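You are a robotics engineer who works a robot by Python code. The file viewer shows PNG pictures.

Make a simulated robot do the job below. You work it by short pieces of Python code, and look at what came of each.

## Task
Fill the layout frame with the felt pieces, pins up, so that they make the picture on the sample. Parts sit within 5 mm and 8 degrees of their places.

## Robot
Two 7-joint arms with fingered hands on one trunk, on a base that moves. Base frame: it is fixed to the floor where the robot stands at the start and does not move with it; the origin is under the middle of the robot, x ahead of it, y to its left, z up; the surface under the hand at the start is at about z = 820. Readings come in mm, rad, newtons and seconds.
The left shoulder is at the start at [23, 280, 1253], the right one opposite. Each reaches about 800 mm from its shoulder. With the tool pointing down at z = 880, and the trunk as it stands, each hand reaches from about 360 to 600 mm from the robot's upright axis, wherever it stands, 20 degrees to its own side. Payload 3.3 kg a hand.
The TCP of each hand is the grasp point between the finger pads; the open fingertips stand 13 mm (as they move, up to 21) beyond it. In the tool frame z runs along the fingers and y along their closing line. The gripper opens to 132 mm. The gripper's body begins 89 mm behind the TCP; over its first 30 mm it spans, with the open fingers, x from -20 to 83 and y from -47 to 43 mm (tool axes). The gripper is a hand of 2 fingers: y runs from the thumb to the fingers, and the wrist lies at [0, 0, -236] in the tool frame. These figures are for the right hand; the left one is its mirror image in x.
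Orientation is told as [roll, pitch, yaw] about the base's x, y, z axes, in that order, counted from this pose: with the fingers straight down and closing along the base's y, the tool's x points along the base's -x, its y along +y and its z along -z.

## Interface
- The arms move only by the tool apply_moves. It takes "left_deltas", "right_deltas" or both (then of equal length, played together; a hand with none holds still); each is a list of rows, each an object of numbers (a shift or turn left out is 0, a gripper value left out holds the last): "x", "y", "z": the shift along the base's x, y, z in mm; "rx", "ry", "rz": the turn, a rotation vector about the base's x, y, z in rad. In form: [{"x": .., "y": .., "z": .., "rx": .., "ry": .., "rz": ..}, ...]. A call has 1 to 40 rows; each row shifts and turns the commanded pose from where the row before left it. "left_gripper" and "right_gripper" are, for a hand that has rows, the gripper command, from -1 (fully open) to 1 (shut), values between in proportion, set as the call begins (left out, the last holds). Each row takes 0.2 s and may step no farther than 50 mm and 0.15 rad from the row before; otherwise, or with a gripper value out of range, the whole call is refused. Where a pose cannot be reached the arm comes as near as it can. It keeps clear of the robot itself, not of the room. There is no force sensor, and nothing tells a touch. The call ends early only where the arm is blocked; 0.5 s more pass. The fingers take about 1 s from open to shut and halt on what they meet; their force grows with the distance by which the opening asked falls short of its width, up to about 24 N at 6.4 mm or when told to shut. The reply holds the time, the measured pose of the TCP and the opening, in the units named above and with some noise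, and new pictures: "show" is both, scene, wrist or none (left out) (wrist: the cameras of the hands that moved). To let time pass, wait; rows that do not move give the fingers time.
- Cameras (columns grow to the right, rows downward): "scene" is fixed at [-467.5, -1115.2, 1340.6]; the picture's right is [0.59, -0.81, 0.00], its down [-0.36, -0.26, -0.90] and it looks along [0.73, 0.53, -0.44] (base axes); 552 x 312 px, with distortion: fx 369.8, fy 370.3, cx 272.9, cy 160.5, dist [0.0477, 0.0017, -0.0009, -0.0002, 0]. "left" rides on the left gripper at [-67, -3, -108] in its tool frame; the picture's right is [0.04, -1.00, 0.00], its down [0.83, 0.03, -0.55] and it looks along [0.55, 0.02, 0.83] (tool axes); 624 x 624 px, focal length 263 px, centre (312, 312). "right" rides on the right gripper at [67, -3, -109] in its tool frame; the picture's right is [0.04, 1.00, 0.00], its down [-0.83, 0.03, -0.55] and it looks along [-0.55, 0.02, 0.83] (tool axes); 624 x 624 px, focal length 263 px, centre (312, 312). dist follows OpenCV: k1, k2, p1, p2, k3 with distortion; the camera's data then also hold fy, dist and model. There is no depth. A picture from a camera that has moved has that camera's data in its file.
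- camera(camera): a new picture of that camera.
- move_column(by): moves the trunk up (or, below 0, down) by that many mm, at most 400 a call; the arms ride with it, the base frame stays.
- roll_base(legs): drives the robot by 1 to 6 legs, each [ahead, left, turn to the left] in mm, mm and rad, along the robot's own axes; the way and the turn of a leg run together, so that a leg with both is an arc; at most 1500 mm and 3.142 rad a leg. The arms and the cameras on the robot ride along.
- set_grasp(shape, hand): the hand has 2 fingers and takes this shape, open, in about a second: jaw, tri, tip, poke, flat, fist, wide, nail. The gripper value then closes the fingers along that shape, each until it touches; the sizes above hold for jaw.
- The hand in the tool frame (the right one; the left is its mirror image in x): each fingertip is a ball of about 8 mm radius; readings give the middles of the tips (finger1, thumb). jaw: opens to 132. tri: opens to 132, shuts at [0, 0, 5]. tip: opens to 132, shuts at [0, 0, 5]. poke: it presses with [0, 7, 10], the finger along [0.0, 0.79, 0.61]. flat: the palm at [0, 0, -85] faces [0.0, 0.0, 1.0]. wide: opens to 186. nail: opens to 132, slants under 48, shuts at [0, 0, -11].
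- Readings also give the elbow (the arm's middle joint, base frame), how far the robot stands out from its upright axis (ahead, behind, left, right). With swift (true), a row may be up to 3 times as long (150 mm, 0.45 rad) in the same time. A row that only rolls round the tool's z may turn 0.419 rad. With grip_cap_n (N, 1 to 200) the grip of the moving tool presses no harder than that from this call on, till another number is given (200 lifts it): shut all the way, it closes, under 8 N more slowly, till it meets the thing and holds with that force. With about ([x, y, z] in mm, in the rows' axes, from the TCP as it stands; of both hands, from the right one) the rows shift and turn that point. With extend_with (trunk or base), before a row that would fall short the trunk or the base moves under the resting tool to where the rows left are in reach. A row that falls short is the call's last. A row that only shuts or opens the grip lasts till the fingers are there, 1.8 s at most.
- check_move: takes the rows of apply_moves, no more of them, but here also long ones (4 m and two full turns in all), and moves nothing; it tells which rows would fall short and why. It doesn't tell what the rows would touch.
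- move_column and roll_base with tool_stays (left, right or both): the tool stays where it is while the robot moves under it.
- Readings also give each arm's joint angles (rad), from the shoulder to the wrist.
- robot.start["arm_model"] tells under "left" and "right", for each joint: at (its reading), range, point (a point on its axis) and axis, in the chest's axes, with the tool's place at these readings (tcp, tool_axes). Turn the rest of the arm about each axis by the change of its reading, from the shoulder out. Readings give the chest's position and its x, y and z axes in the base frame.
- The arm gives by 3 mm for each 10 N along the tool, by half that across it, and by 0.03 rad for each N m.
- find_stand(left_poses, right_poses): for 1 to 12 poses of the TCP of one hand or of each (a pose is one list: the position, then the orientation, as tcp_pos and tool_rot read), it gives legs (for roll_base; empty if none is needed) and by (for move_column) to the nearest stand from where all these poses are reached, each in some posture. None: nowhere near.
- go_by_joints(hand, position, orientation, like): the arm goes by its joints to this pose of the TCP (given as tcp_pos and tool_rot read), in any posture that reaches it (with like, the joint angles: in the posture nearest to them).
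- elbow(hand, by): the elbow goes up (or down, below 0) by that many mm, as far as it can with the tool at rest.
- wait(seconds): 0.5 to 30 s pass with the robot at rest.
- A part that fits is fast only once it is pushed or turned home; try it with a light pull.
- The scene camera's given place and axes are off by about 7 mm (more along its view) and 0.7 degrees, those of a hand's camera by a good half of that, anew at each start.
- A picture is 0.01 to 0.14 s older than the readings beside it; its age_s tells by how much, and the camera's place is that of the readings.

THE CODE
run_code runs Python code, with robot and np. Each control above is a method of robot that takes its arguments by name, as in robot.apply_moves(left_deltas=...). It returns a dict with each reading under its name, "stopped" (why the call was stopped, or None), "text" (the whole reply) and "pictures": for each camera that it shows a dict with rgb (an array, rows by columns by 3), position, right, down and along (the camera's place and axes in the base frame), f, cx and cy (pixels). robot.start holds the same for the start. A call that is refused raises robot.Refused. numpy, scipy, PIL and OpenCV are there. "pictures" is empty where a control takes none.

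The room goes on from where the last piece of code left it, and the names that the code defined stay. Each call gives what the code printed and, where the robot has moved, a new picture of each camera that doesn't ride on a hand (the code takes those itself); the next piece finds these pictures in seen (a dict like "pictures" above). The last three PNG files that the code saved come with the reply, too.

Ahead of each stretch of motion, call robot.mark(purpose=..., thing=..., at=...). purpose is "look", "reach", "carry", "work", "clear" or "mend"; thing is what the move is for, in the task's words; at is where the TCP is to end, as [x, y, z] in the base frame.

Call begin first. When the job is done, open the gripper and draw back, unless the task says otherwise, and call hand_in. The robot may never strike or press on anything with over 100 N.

Request:
begin()

```text
The code runs in /workdir/runs/start0.
time_s: 0.0
left_tcp_pos: [284.2, -23.9, 1094.9]
left_tool_rot: [-0.001, 0.0, 0.001]
left_width: 131.9
left_shape: jaw
left_fingertips: [[0.2, 74.5, 5.1], [0.2, -74.8, 4.9]]
left_joint angles: [2.129, -0.229, -1.548, 1.559, -1.461, 0.529, -1.318]
left_elbow: [259.4, 185.0, 1397.0]
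right_tcp_pos: [336.4, -346.6, 1093.1]
right_tool_rot: [0.0, 0.0, -0.001]
right_width: 132.0
right_shape: jaw
right_fingertips: [[0.6, 74.5, 5.2], [-0.2, -74.4, 4.6]]
right_joint angles: [-0.403, 2.543, 0.449, 2.075, -0.918, 0.632, 1.162]
right_elbow: [144.0, -435.0, 1467.9]
trunk travel left (down, up): [-534.0, 227.0]
robot x, y, heading: [1.7, -0.8, -0.001]
stands out: [385.0, 280.0, 340.0, 510.0]
chest position: [6.3, -3.0, 1252.4]
chest axes: [[0.9999, 0.0, -0.0161], [0.0, 1.0, 0.0018], [0.0161, -0.0018, 0.9999]]
at 0 s; pictures: scene
```

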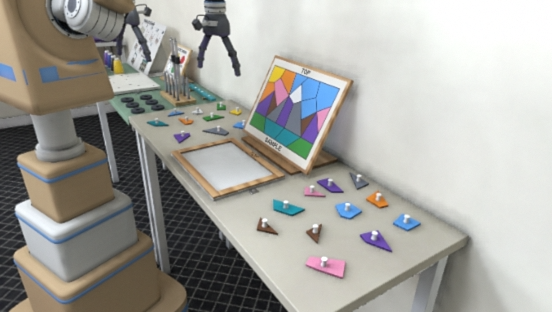

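```python
from PIL import Image
import cv2, json
print({k:(v if k not in('pictures','arm_model') else '...') for k,v in robot.start.items()})
print(robot.start['arm_model'])
P={}
for c in ['scene','left','right']:
    r=robot.camera(camera=c)
    p=r['pictures'][c]; P[c]=p
    print(c,{k:v for k,v in p.items() if k!='rgb'})
    im=Image.fromarray(p['rgb']); 
    s=3 if c=='scene' else 2
    im.resize((im.width*s,im.height*s),Image.LANCZOS).save(f'{c}0.png')
```

```text
{'stopped': None, 'text': 'time_s: 0.0\nleft_tcp_pos: [284.2, -23.9, 1094.9]\nleft_tool_rot: [-0.001, 0.0, 0.001]\nleft_width: 131.9\nleft_shape: jaw\nleft_fingertips: [[0.2, 74.5, 5.1], [0.2, -74.8, 4.9]]\nleft_joint angles: [2.129, -0.229, -1.548, 1.559, -1.461, 0.529, -1.318]\nleft_elbow: [259.4, 185.0, 1397.0]\nright_tcp_pos: [336.4, -346.6, 1093.1]\nright_tool_rot: [0.0, 0.0, -0.001]\nright_width: 132.0\nright_shape: jaw\nright_fingertips: [[0.6, 74.5, 5.2], [-0.2, -74.4, 4.6]]\nright_joint angles: [-0.403, 2.543, 0.449, 2.075, -0.918, 0.632, 1.162]\nright_elbow: [144.0, -435.0, 1467.9]\ntrunk travel left (down, up): [-534.0, 227.0]\nrobot x, y, heading: [1.7, -0.8, -0.001]\nstands out: [385.0, 280.0, 340.0, 510.0]\nchest position: [6.3, -3.0, 1252.4]\nchest axes: [[0.9999, 0.0, -0.0161], [0.0, 1.0, 0.0018], [0.0161, -0.0018, 0.9999]]', 'time_s': 0.0, 'left_tcp_pos': [284.2, -23.9, 1094.9], 'left_tool_rot': [-0.001, 0.0, 0.001], 'left_width': 131.9, 'left_shape': 'jaw', 'left_fingertips': [[0.2, 74.5, 5.1], [0.2, -74.8, 4.9]], 'left_joint angles': [2.129, -0.229, -1.548, 1.559, -1.461, 0.529, -1.318], 'left_elbow': [259.4, 185.0, 1397.0], 'right_tcp_pos': [336.4, -346.6, 1093.1], 'right_tool_rot': [0.0, 0.0, -0.001], 'right_width': 132.0, 'right_shape': 'jaw', 'right_fingertips': [[0.6, 74.5, 5.2], [-0.2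, -74.4, 4.6]], 'right_joint angles': [-0.403, 2.543, 0.449, 2.075, -0.918, 0.632, 1.162], 'right_elbow': [144.0, -435.0, 1467.9], 'trunk travel left (down, up)': [-534.0, 227.0], 'robot x, y, heading': [1.7, -0.8, -0.001], 'stands out': [385.0, 280.0, 340.0, 510.0], 'chest position': [6.3, -3.0, 1252.4], 'chest axes': [[0.9999, 0.0, -0.0161], [0.0, 1.0, 0.0018], [0.0161, -0.0018, 0.9999]], 'pictures': '...', 'arm_model': '...'}
{'left': {'at': [2.12965, -0.22864, -1.54898, 1.55893, -1.46119, 0.52866, -1.31772], 'range': [[-1.15192, 2.96706], [-0.40143, 2.56563], [-2.56563, 2.56563], [0.03491, 2.51327], [-1.46608, 1.46608], [-2.00713, 2.00713], [-3.00197, 3.00197]], 'point': [[16.1, 216.5, 0.5], [16.1, 282.5, 0.4], [88.1, 262.8, 45.8], [250.3, 189.2, 148.8], [235.3, -10.2, 144.9], [271.0, -19.4, 84.4], [272.0, -19.6, 29.4]], 'axis': [[0.0, -1.0, 0.0018], [-0.5329, 0.0016, 0.8462], [-0.8242, 0.2258, -0.5194], [0.5286, -0.0229, -0.8486], [-0.8265, 0.2143, -0.5206], [0.2504, 0.9681, 0.001], [-0.0186, 0.0038, 0.9998]], 'slides': [False, False, False, False, False, False, False], 'tcp': [275.4, -20.3, -151.9], 'tool_axes': [[-0.9998, 0.0, -0.0186], [0.0, 1.0, -0.0038], [0.0186, -0.0038, -0.9998]]}, 'right': {'at': [-0.40387, 2.54294, 0.44803, 2.07607, -0.91752, 0.63129, 1.16274], 'range': [[-1.15192, 2.96706], [-0.40143, 2.56563], [-2.56563, 2.56563], [0.03491, 2.51327], [-1.46608, 1.46608], [-2.00713, 2.00713], [-3.00197, 3.00197]], 'point': [[16.1, -211.9, 1.3], [16.1, -277.9, 1.4], [44.2, -327.0, 68.0], [136.1, -431.5, 219.6], [286.2, -324.7, 141.6], [325.6, -341.4, 85.3], [326.6, -341.6, 30.3]], 'axis': [[0.0, -1.0, 0.0018], [-0.9207, 0.0007, 0.3902], [0.3223, -0.5622, 0.7616], [-0.2007, 0.7457, 0.6354], [0.7298, -0.3189, 0.6048], [0.3971, 0.9178, 0.0048], [0.0185, -0.0028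, -0.9998]], 'slides': [False, False, False, False, False, False, False], 'tcp': [330.0, -342.1, -151.0], 'tool_axes': [[-0.9998, 0.0003, -0.0185], [0.0003, 1.0, -0.0028], [0.0185, -0.0028, -0.9998]]}}
scene {'position': array([ -467.5, -1115.2,  1340.6]), 'right': array([ 0.5867, -0.8098,  0.    ]), 'down': array([-0.3574, -0.259 , -0.8973]), 'along': array([ 0.7266,  0.5265, -0.4414]), 'f': 369.8, 'cx': 272.9, 'cy': 160.5, 'fy': 370.3, 'dist': array([ 0.0477,  0.0017, -0.0009, -0.0002,  0.    ]), 'model': 'radial', 'age_s': 0.046}
left {'position': array([ 350. ,  -27. , 1203.1]), 'right': array([-4.020e-02, -9.992e-01, -6.000e-04]), 'down': array([-0.8325,  0.0332,  0.5531]), 'along': array([-0.5526,  0.0227, -0.8332]), 'f': 263.2, 'cx': 312.0, 'cy': 312.0, 'age_s': 0.04}
right {'position': array([ 272. , -350.3, 1203.2]), 'right': array([-3.970e-02,  9.992e-01, -4.000e-04]), 'down': array([0.8324, 0.0334, 0.5532]), 'along': array([ 0.5528,  0.0217, -0.833 ]), 'f': 263.2, 'cx': 312.0, 'cy': 312.0, 'age_s': 0.016}
at 0 s; pictures: scene0.png, left0.png, right0.png
```

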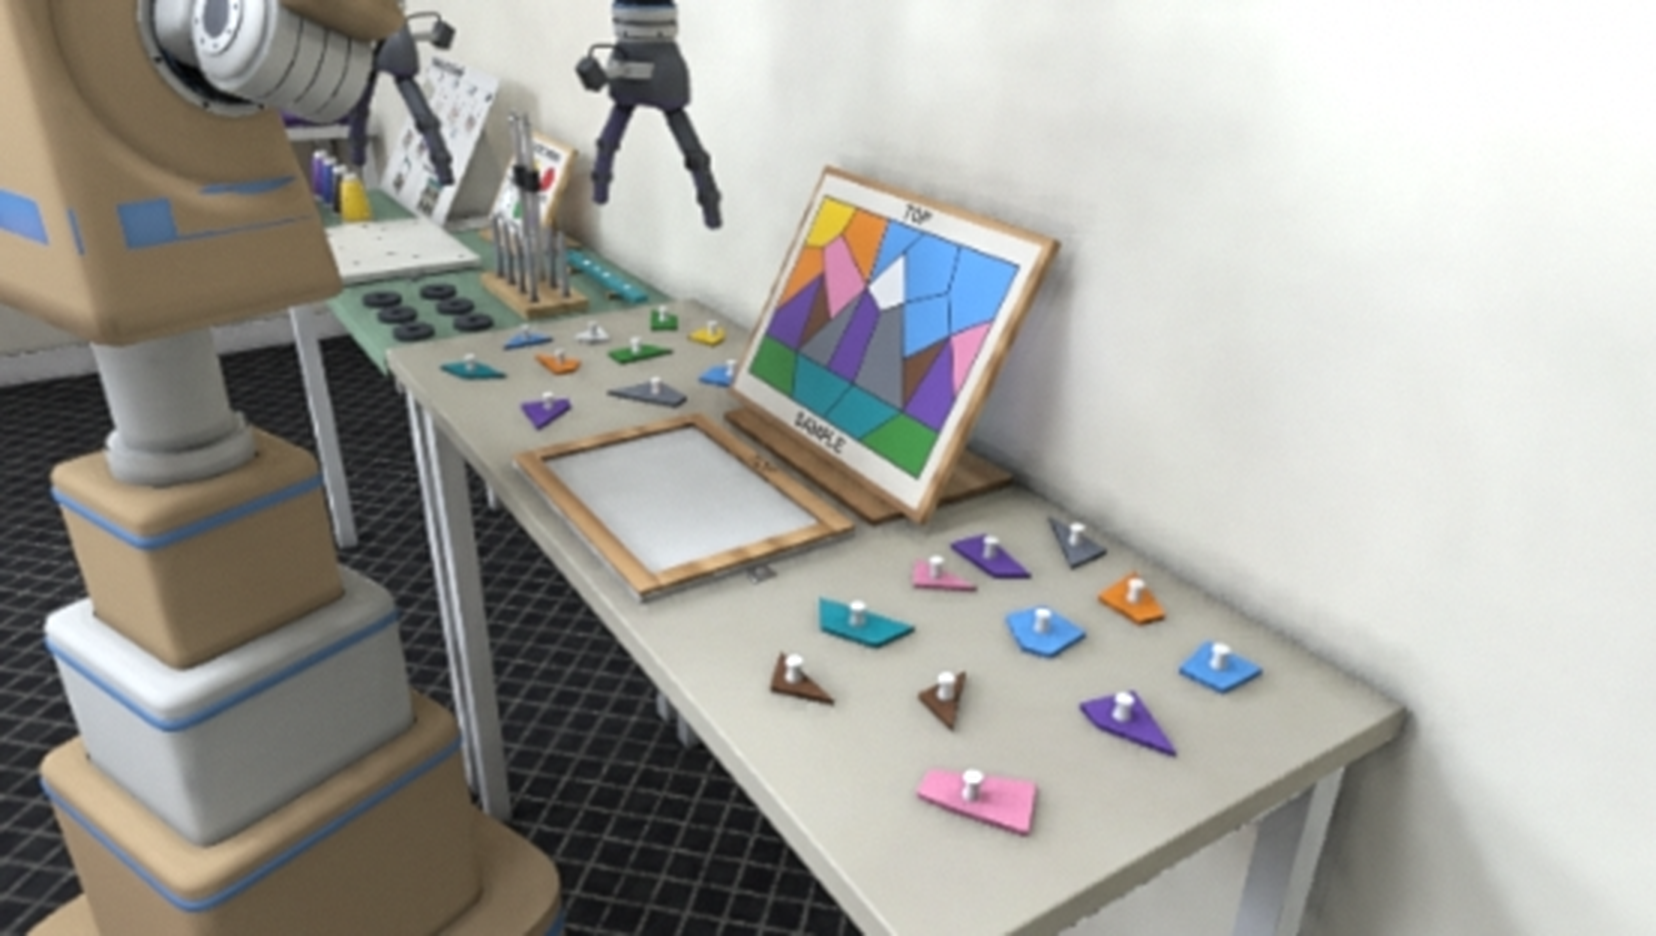

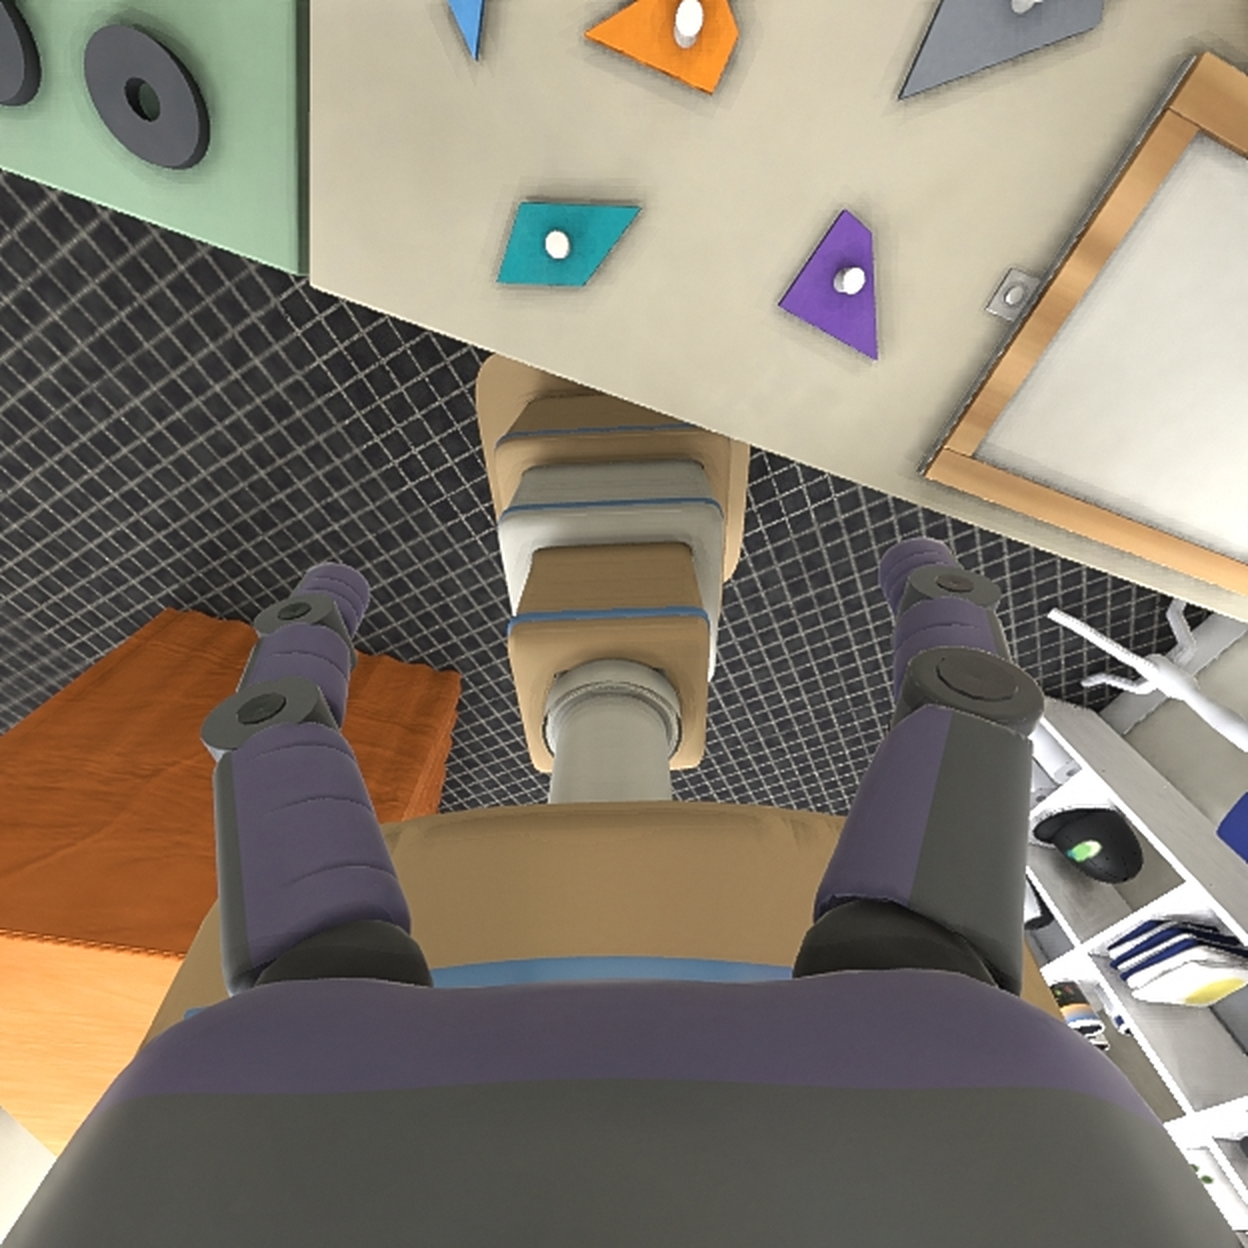

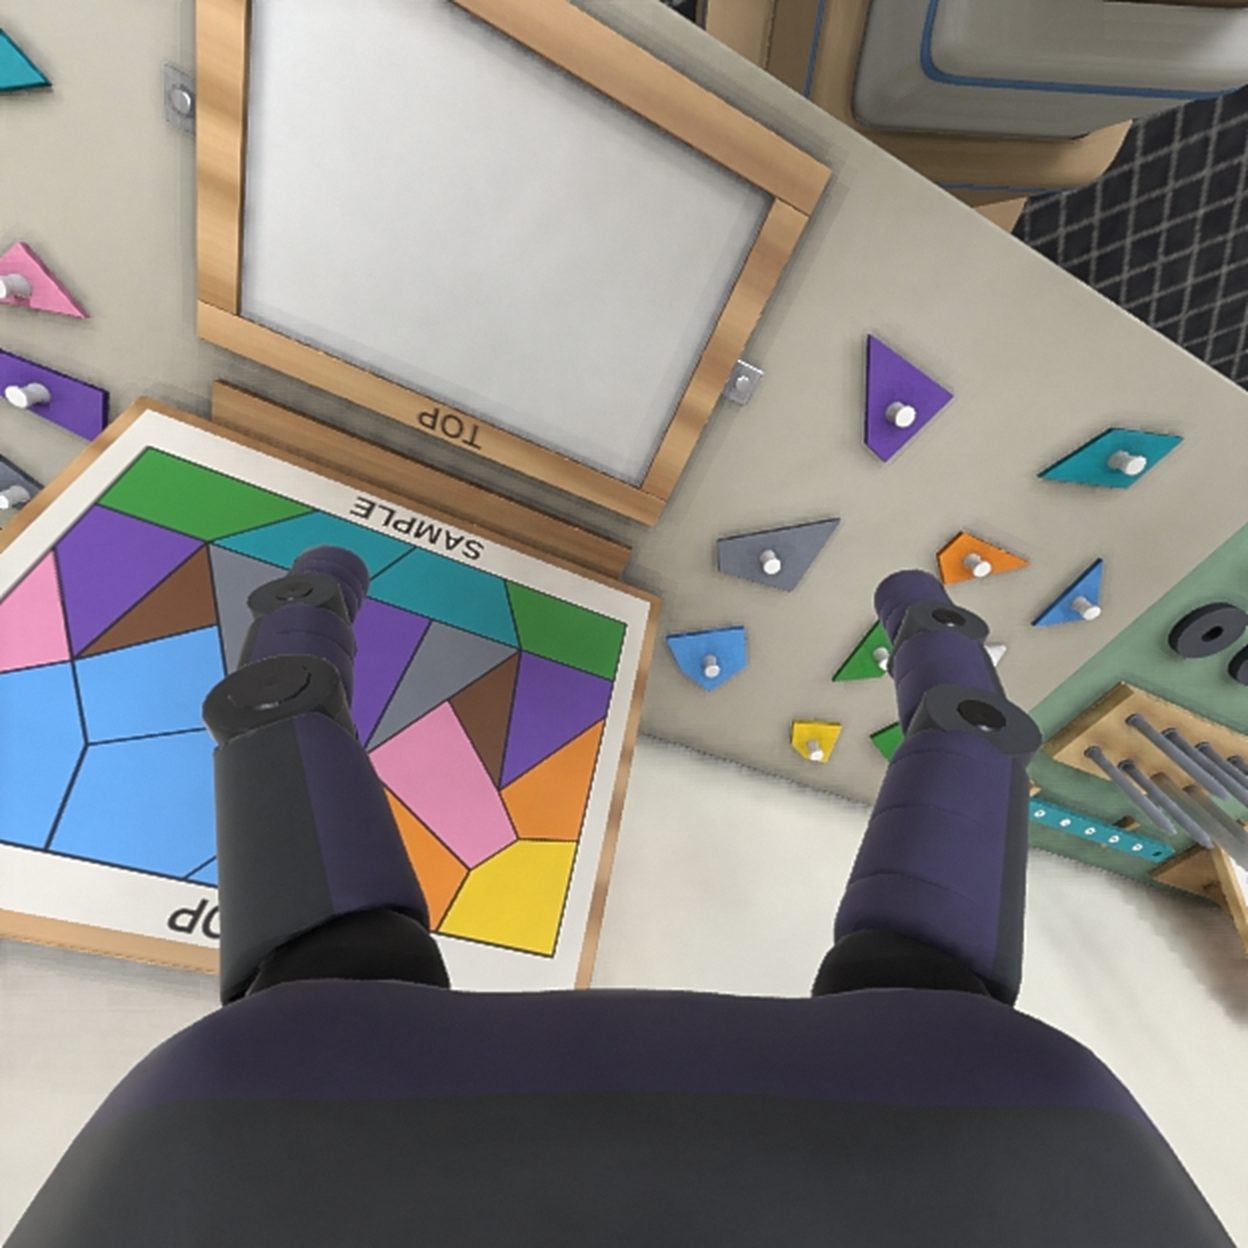

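```python
import time
from scipy.spatial.transform import Rotation as Rot
def grab(c,n=4):
    ps=[robot.camera(camera=c)['pictures'][c] for _ in range(n)]
    p=dict(ps[0]); p['rgb']=np.mean([q['rgb'].astype(np.float32) for q in ps],0)
    for k in ['position','right','down','along']: p[k]=np.mean([q[k] for q in ps],0)
    return p
def camR(p):
    R=np.array([p['right'],p['down'],p['along']],float)
    u,_,vt=np.linalg.svd(R); return u@vt
def proj(p,X):
    X=np.asarray(X,float); c=(X-p['position'])@camR(p).T
    x=c[...,0]/c[...,2]; y=c[...,1]/c[...,2]
    if 'dist' in p:
        k1,k2,p1,p2,k3=p['dist']; r2=x*x+y*y; s=1+k1*r2+k2*r2**2+k3*r2**3
        x,y=x*s+2*p1*x*y+p2*(r2+2*x*x), y*s+p1*(r2+2*y*y)+2*p2*x*y
    uv=np.stack([p['f']*x+p['cx'],p.get('fy',p['f'])*y+p['cy']],-1)
    uv[c[...,2]<=1]=-1e4
    return uv
def ray(p,uv):
    uv=np.asarray(uv,float); sh=uv.shape
    K=np.array([[p['f'],0,p['cx']],[0,p.get('fy',p['f']),p['cy']],[0,0,1]])
    n=cv2.undistortPoints(uv.reshape(-1,1,2),K,np.array(p.get('dist',np.zeros(5)),float)).reshape(-1,2)
    d=np.c_[n,np.ones(len(n))]@camR(p)
    return d.reshape(sh[:-1]+(3,))
def back(p,uv,z):
    d=ray(p,uv); t=(z-p['position'][2])/d[...,2]
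    return p['position']+d*t[...,None]
def ortho(p,x0,x1,y0,y1,z,s=1.0):
    # picture up = +x, picture left = +y
    xs=x1-np.arange(int((x1-x0)*s))/s; ys=y1-np.arange(int((y1-y0)*s))/s
    X=np.stack(list(np.meshgrid(xs,ys,indexing='ij'))+[np.full((len(xs),len(ys)),z)],-1)
    uv=proj(p,X).astype(np.float32)
    return cv2.remap(p['rgb'].astype(np.float32),uv[...,0],uv[...,1],cv2.INTER_CUBIC).clip(0,255).astype(np.uint8)
def grid(im,x0,x1,y0,y1,s,step=100):
    im=im.copy()
    for x in range(int(np.ceil(x0/step))*step,int(x1),step):
        r=int((x1-x)*s); cv2.line(im,(0,r),(im.shape[1],r),(255,0,0),1); cv2.putText(im,str(x),(2,r-2),0,0.5,(255,0,0),1)
    for y in range(int(np.ceil(y0/step))*step,int(y1),step):
        c=int((y1-y)*s); cv2.line(im,(c,0),(c,im.shape[0]),(255,0,0),1); cv2.putText(im,str(y),(c+2,14),0,0.5,(255,0,0),1)
    return im
def save(im,name,s=1):
    im=Image.fromarray(np.asarray(im).clip(0,255).astype(np.uint8))
    if s!=1: im=im.resize((int(im.width*s),int(im.height*s)),Image.LANCZOS)
    im.save(name)
P={c:grab(c,6) for c in ['scene','left','right']}
P0=P
for c in P:
    save(grid(ortho(P[c],-100,900,-1000,400,824,1.1),-100,900,-1000,400,1.1),f'o_{c}.png')
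```

```text
at 0 s; pictures: o_scene.png, o_left.png, o_right.png
```

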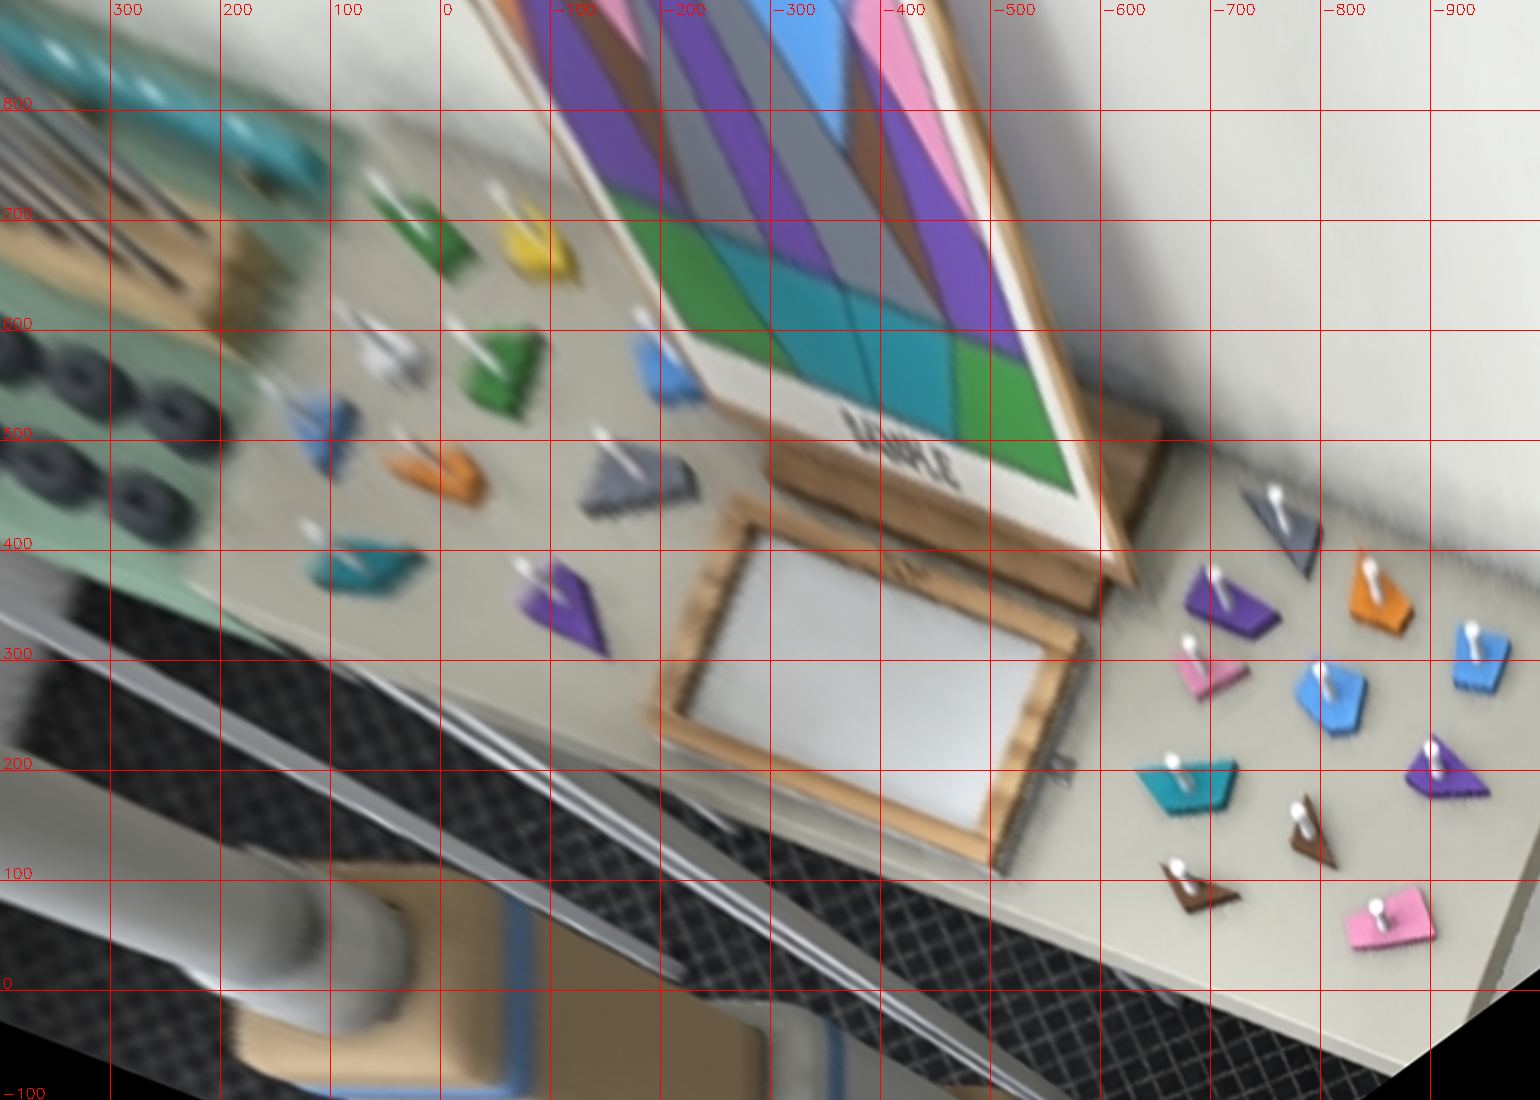

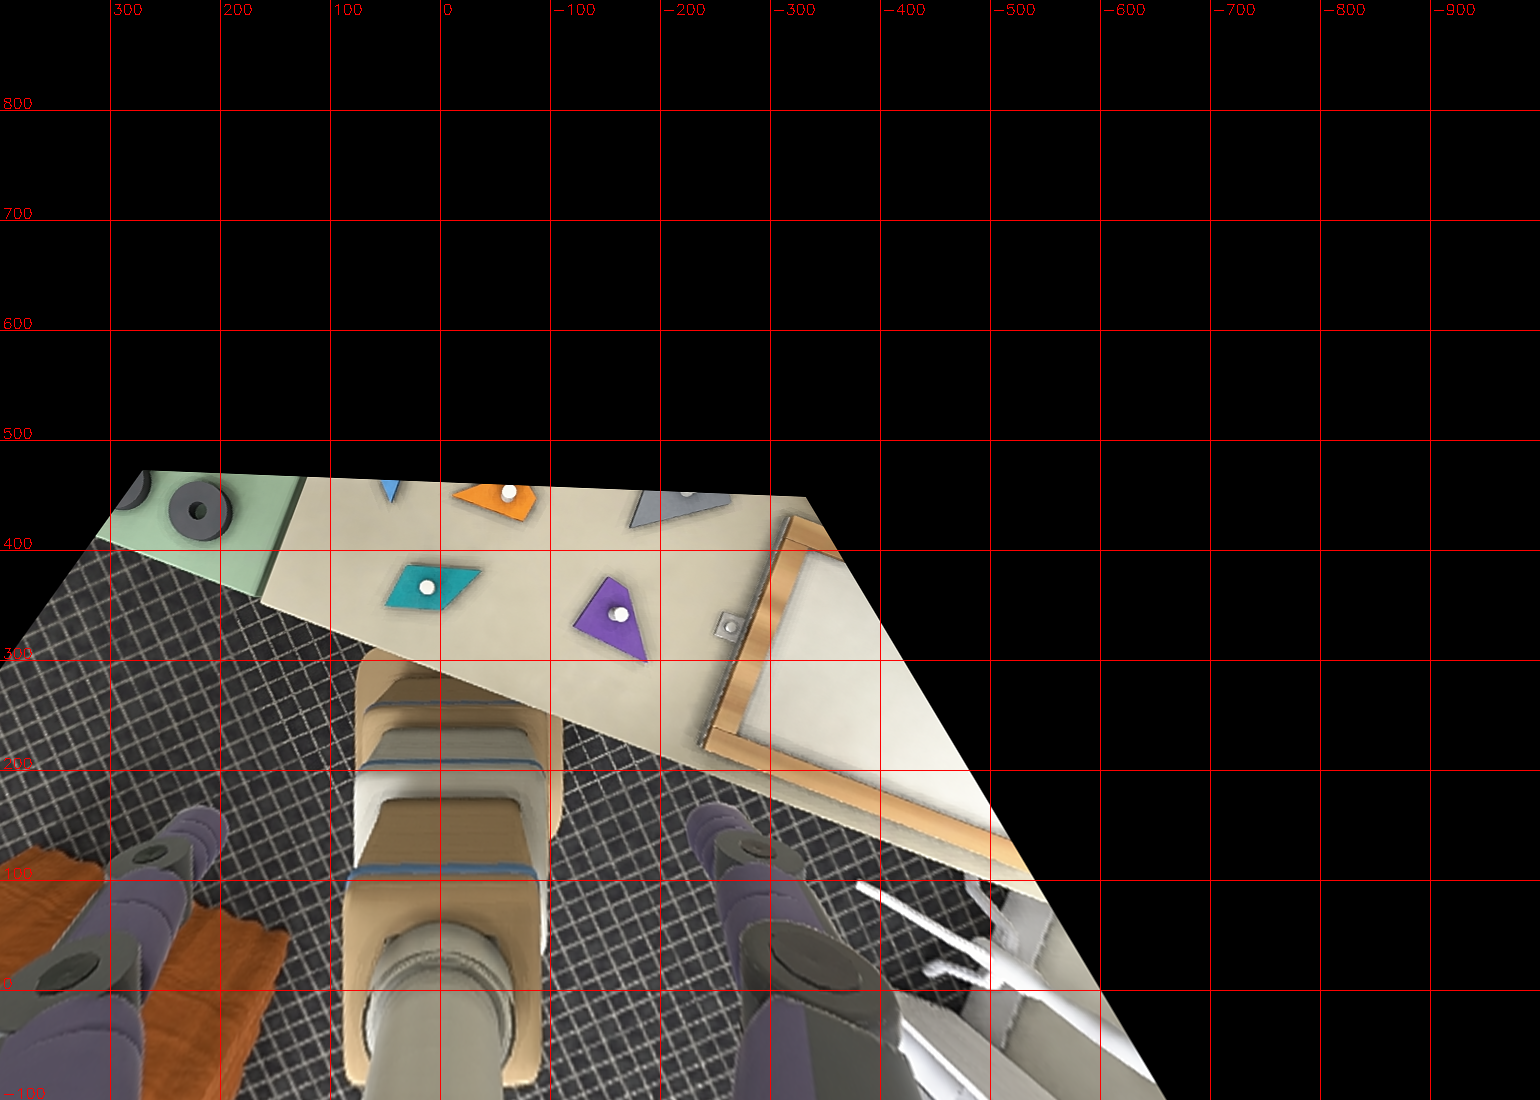

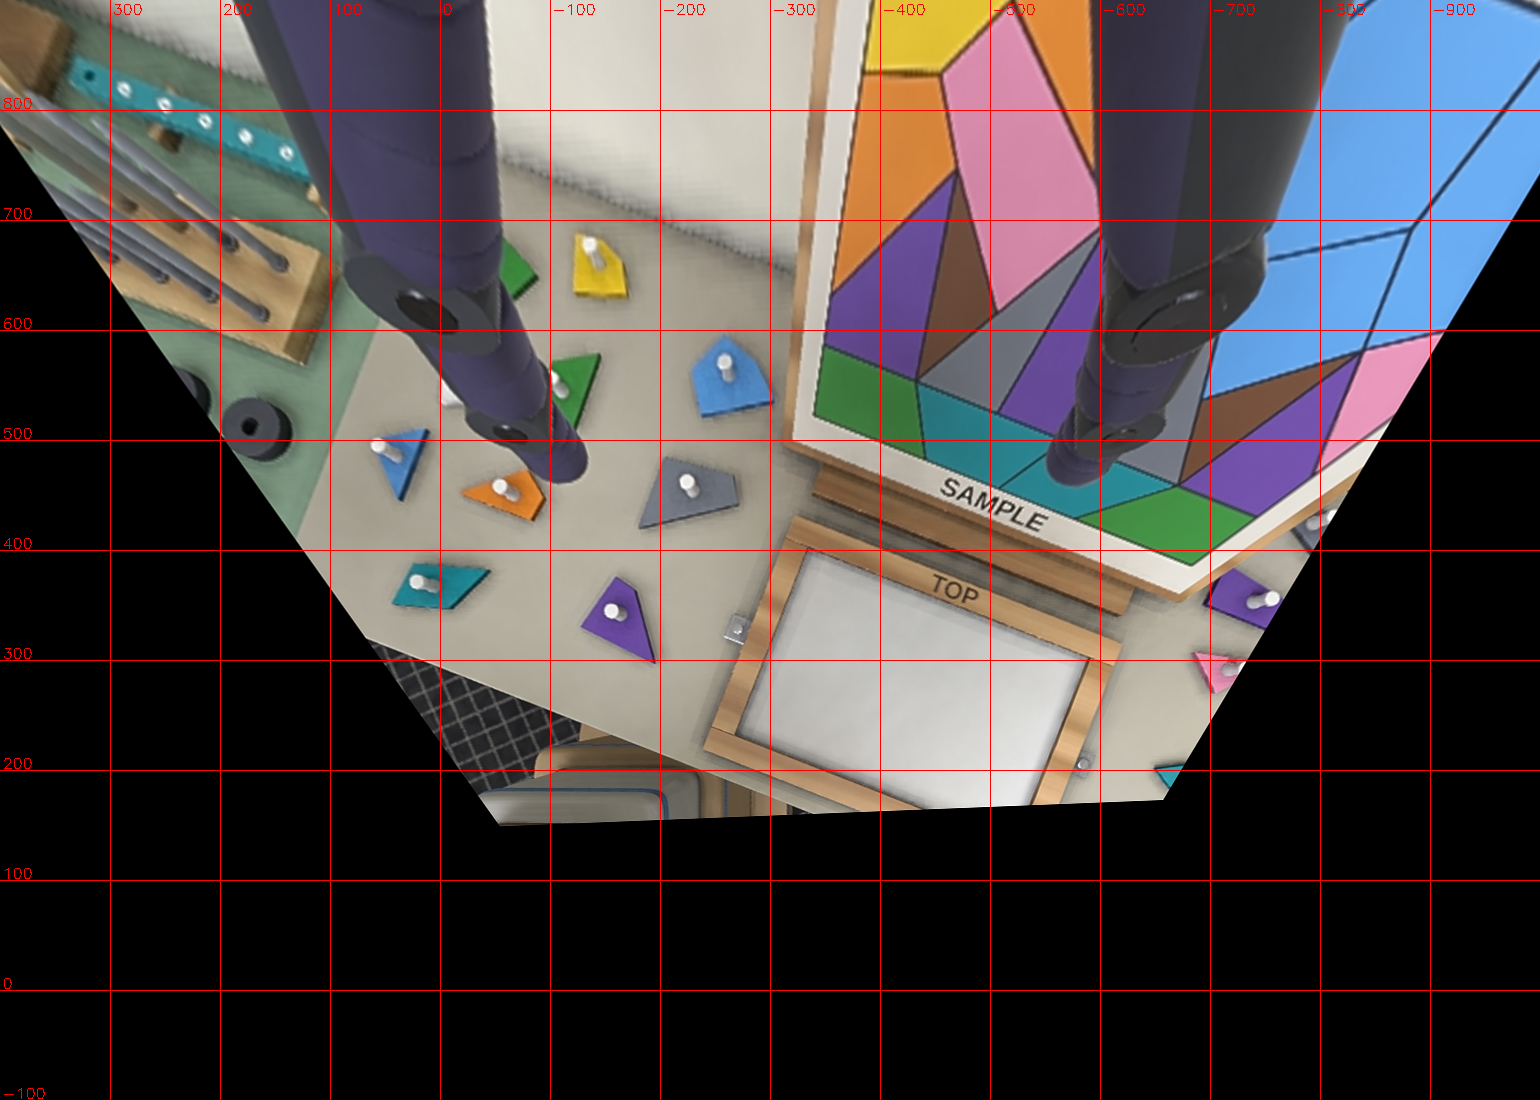

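```python
P={c:grab(c,12) for c in ['scene','left','right']}
P0=P
def crop(p,u0,v0,u1,v1,s,name,step=10):
    im=cv2.resize(p['rgb'][v0:v1,u0:u1].astype(np.float32),None,fx=s,fy=s,interpolation=cv2.INTER_CUBIC).clip(0,255).astype(np.uint8).copy()
    if step:
        for u in range((u0//step+1)*step,u1,step):
            c=int((u-u0+.5)*s); cv2.line(im,(c,0),(c,8),(255,0,0),1)
            if (u//step)%2==0: cv2.putText(im,str(u),(c-12,22),0,0.4,(255,0,0),1)
        for v in range((v0//step+1)*step,v1,step):
            r=int((v-v0+.5)*s); cv2.line(im,(0,r),(8,r),(255,0,0),1)
            if (v//step)%2==0: cv2.putText(im,str(v),(10,r+4),0,0.4,(255,0,0),1)
    save(im,name)
crop(P['scene'],230,45,365,185,8,'a.png')
crop(P['scene'],245,160,430,290,8,'b.png')
crop(P['right'],320,140,610,400,5,'c.png')
```

```text
at 0 s; pictures: a.png, b.png, c.png
```

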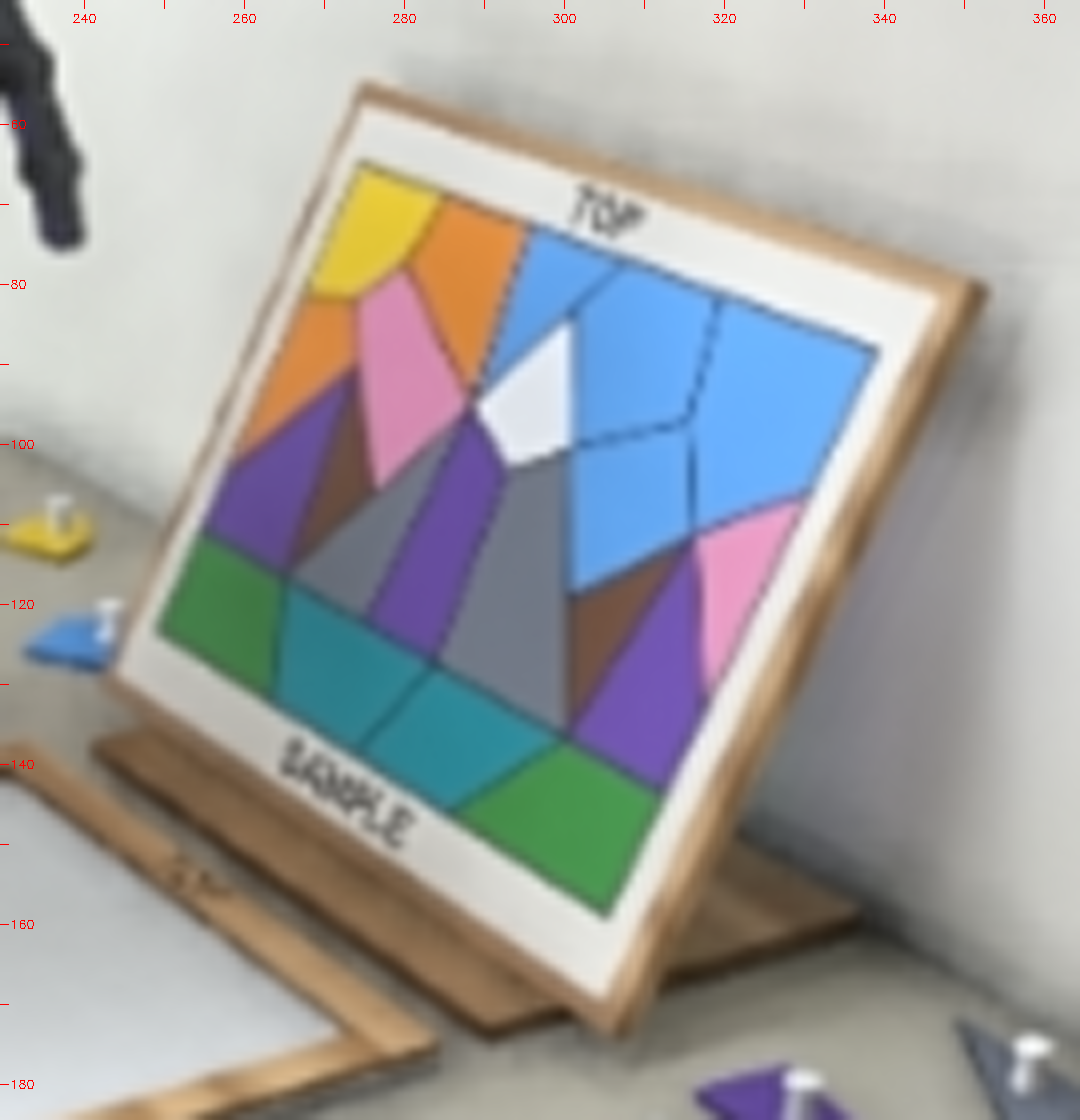

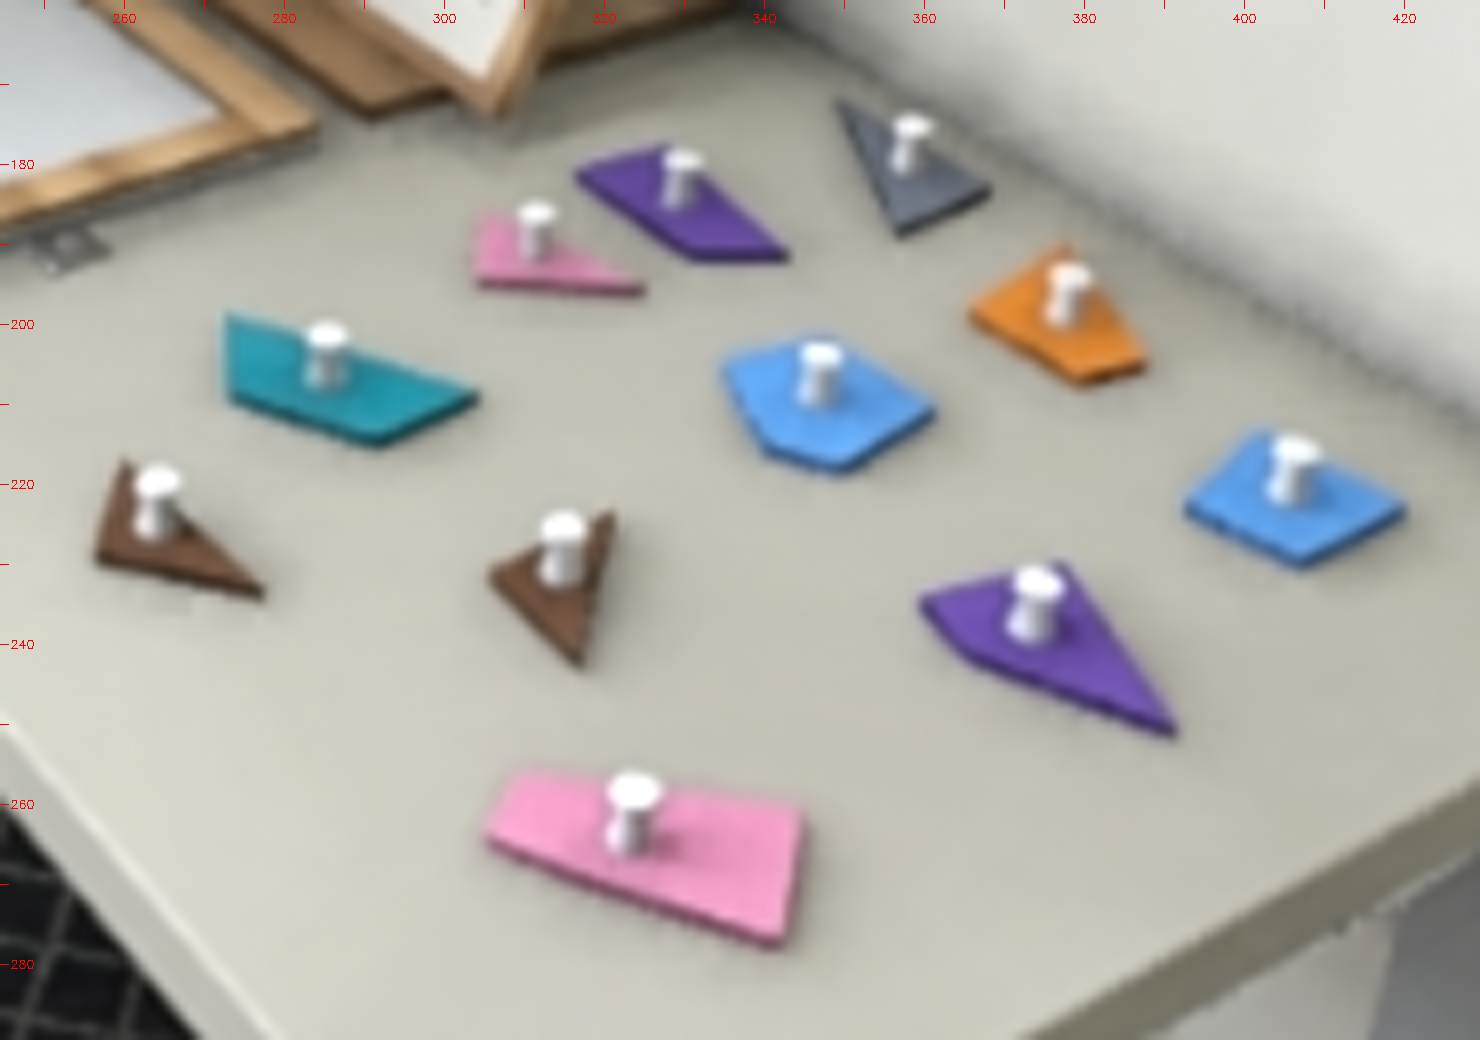

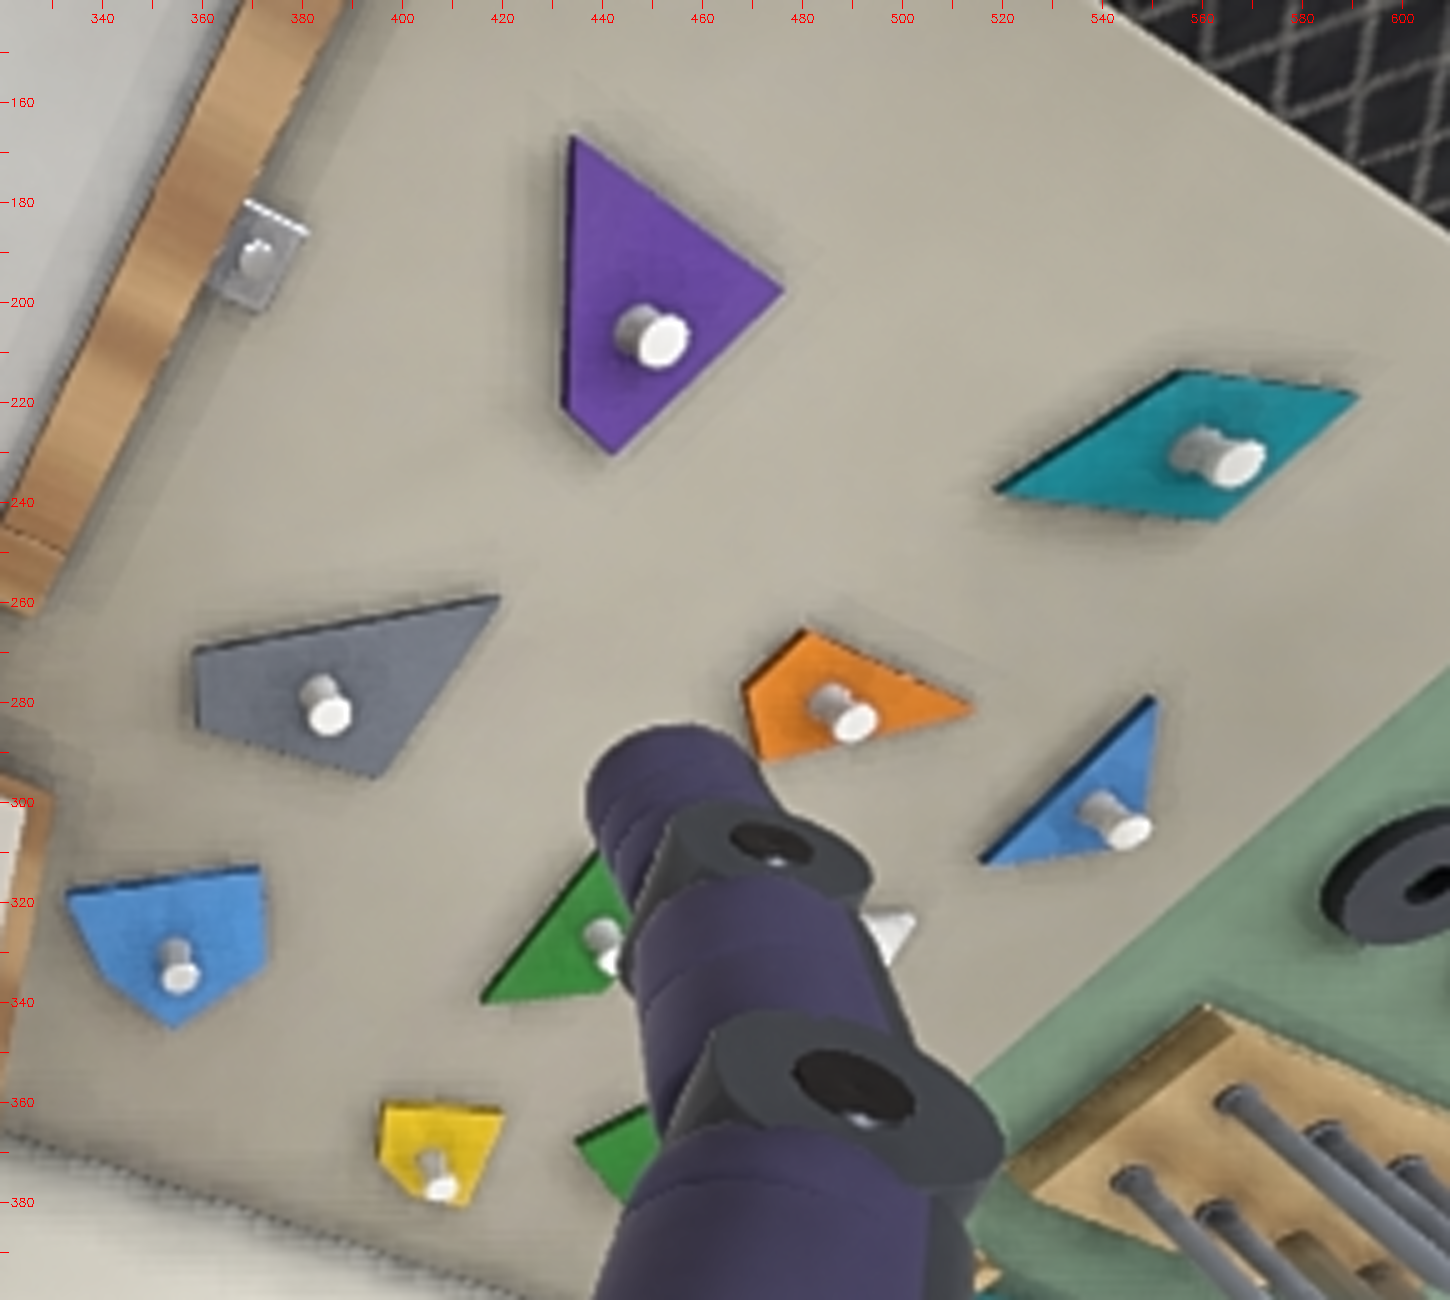

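```python
from scipy.optimize import least_squares
crop(P['scene'],120,90,260,160,10,'a.png')
crop(P['scene'],160,125,300,210,10,'b.png')
crop(P['right'],0,0,340,300,4,'c.png')
```

```text
at 0 s; pictures: a.png, b.png, c.png
```

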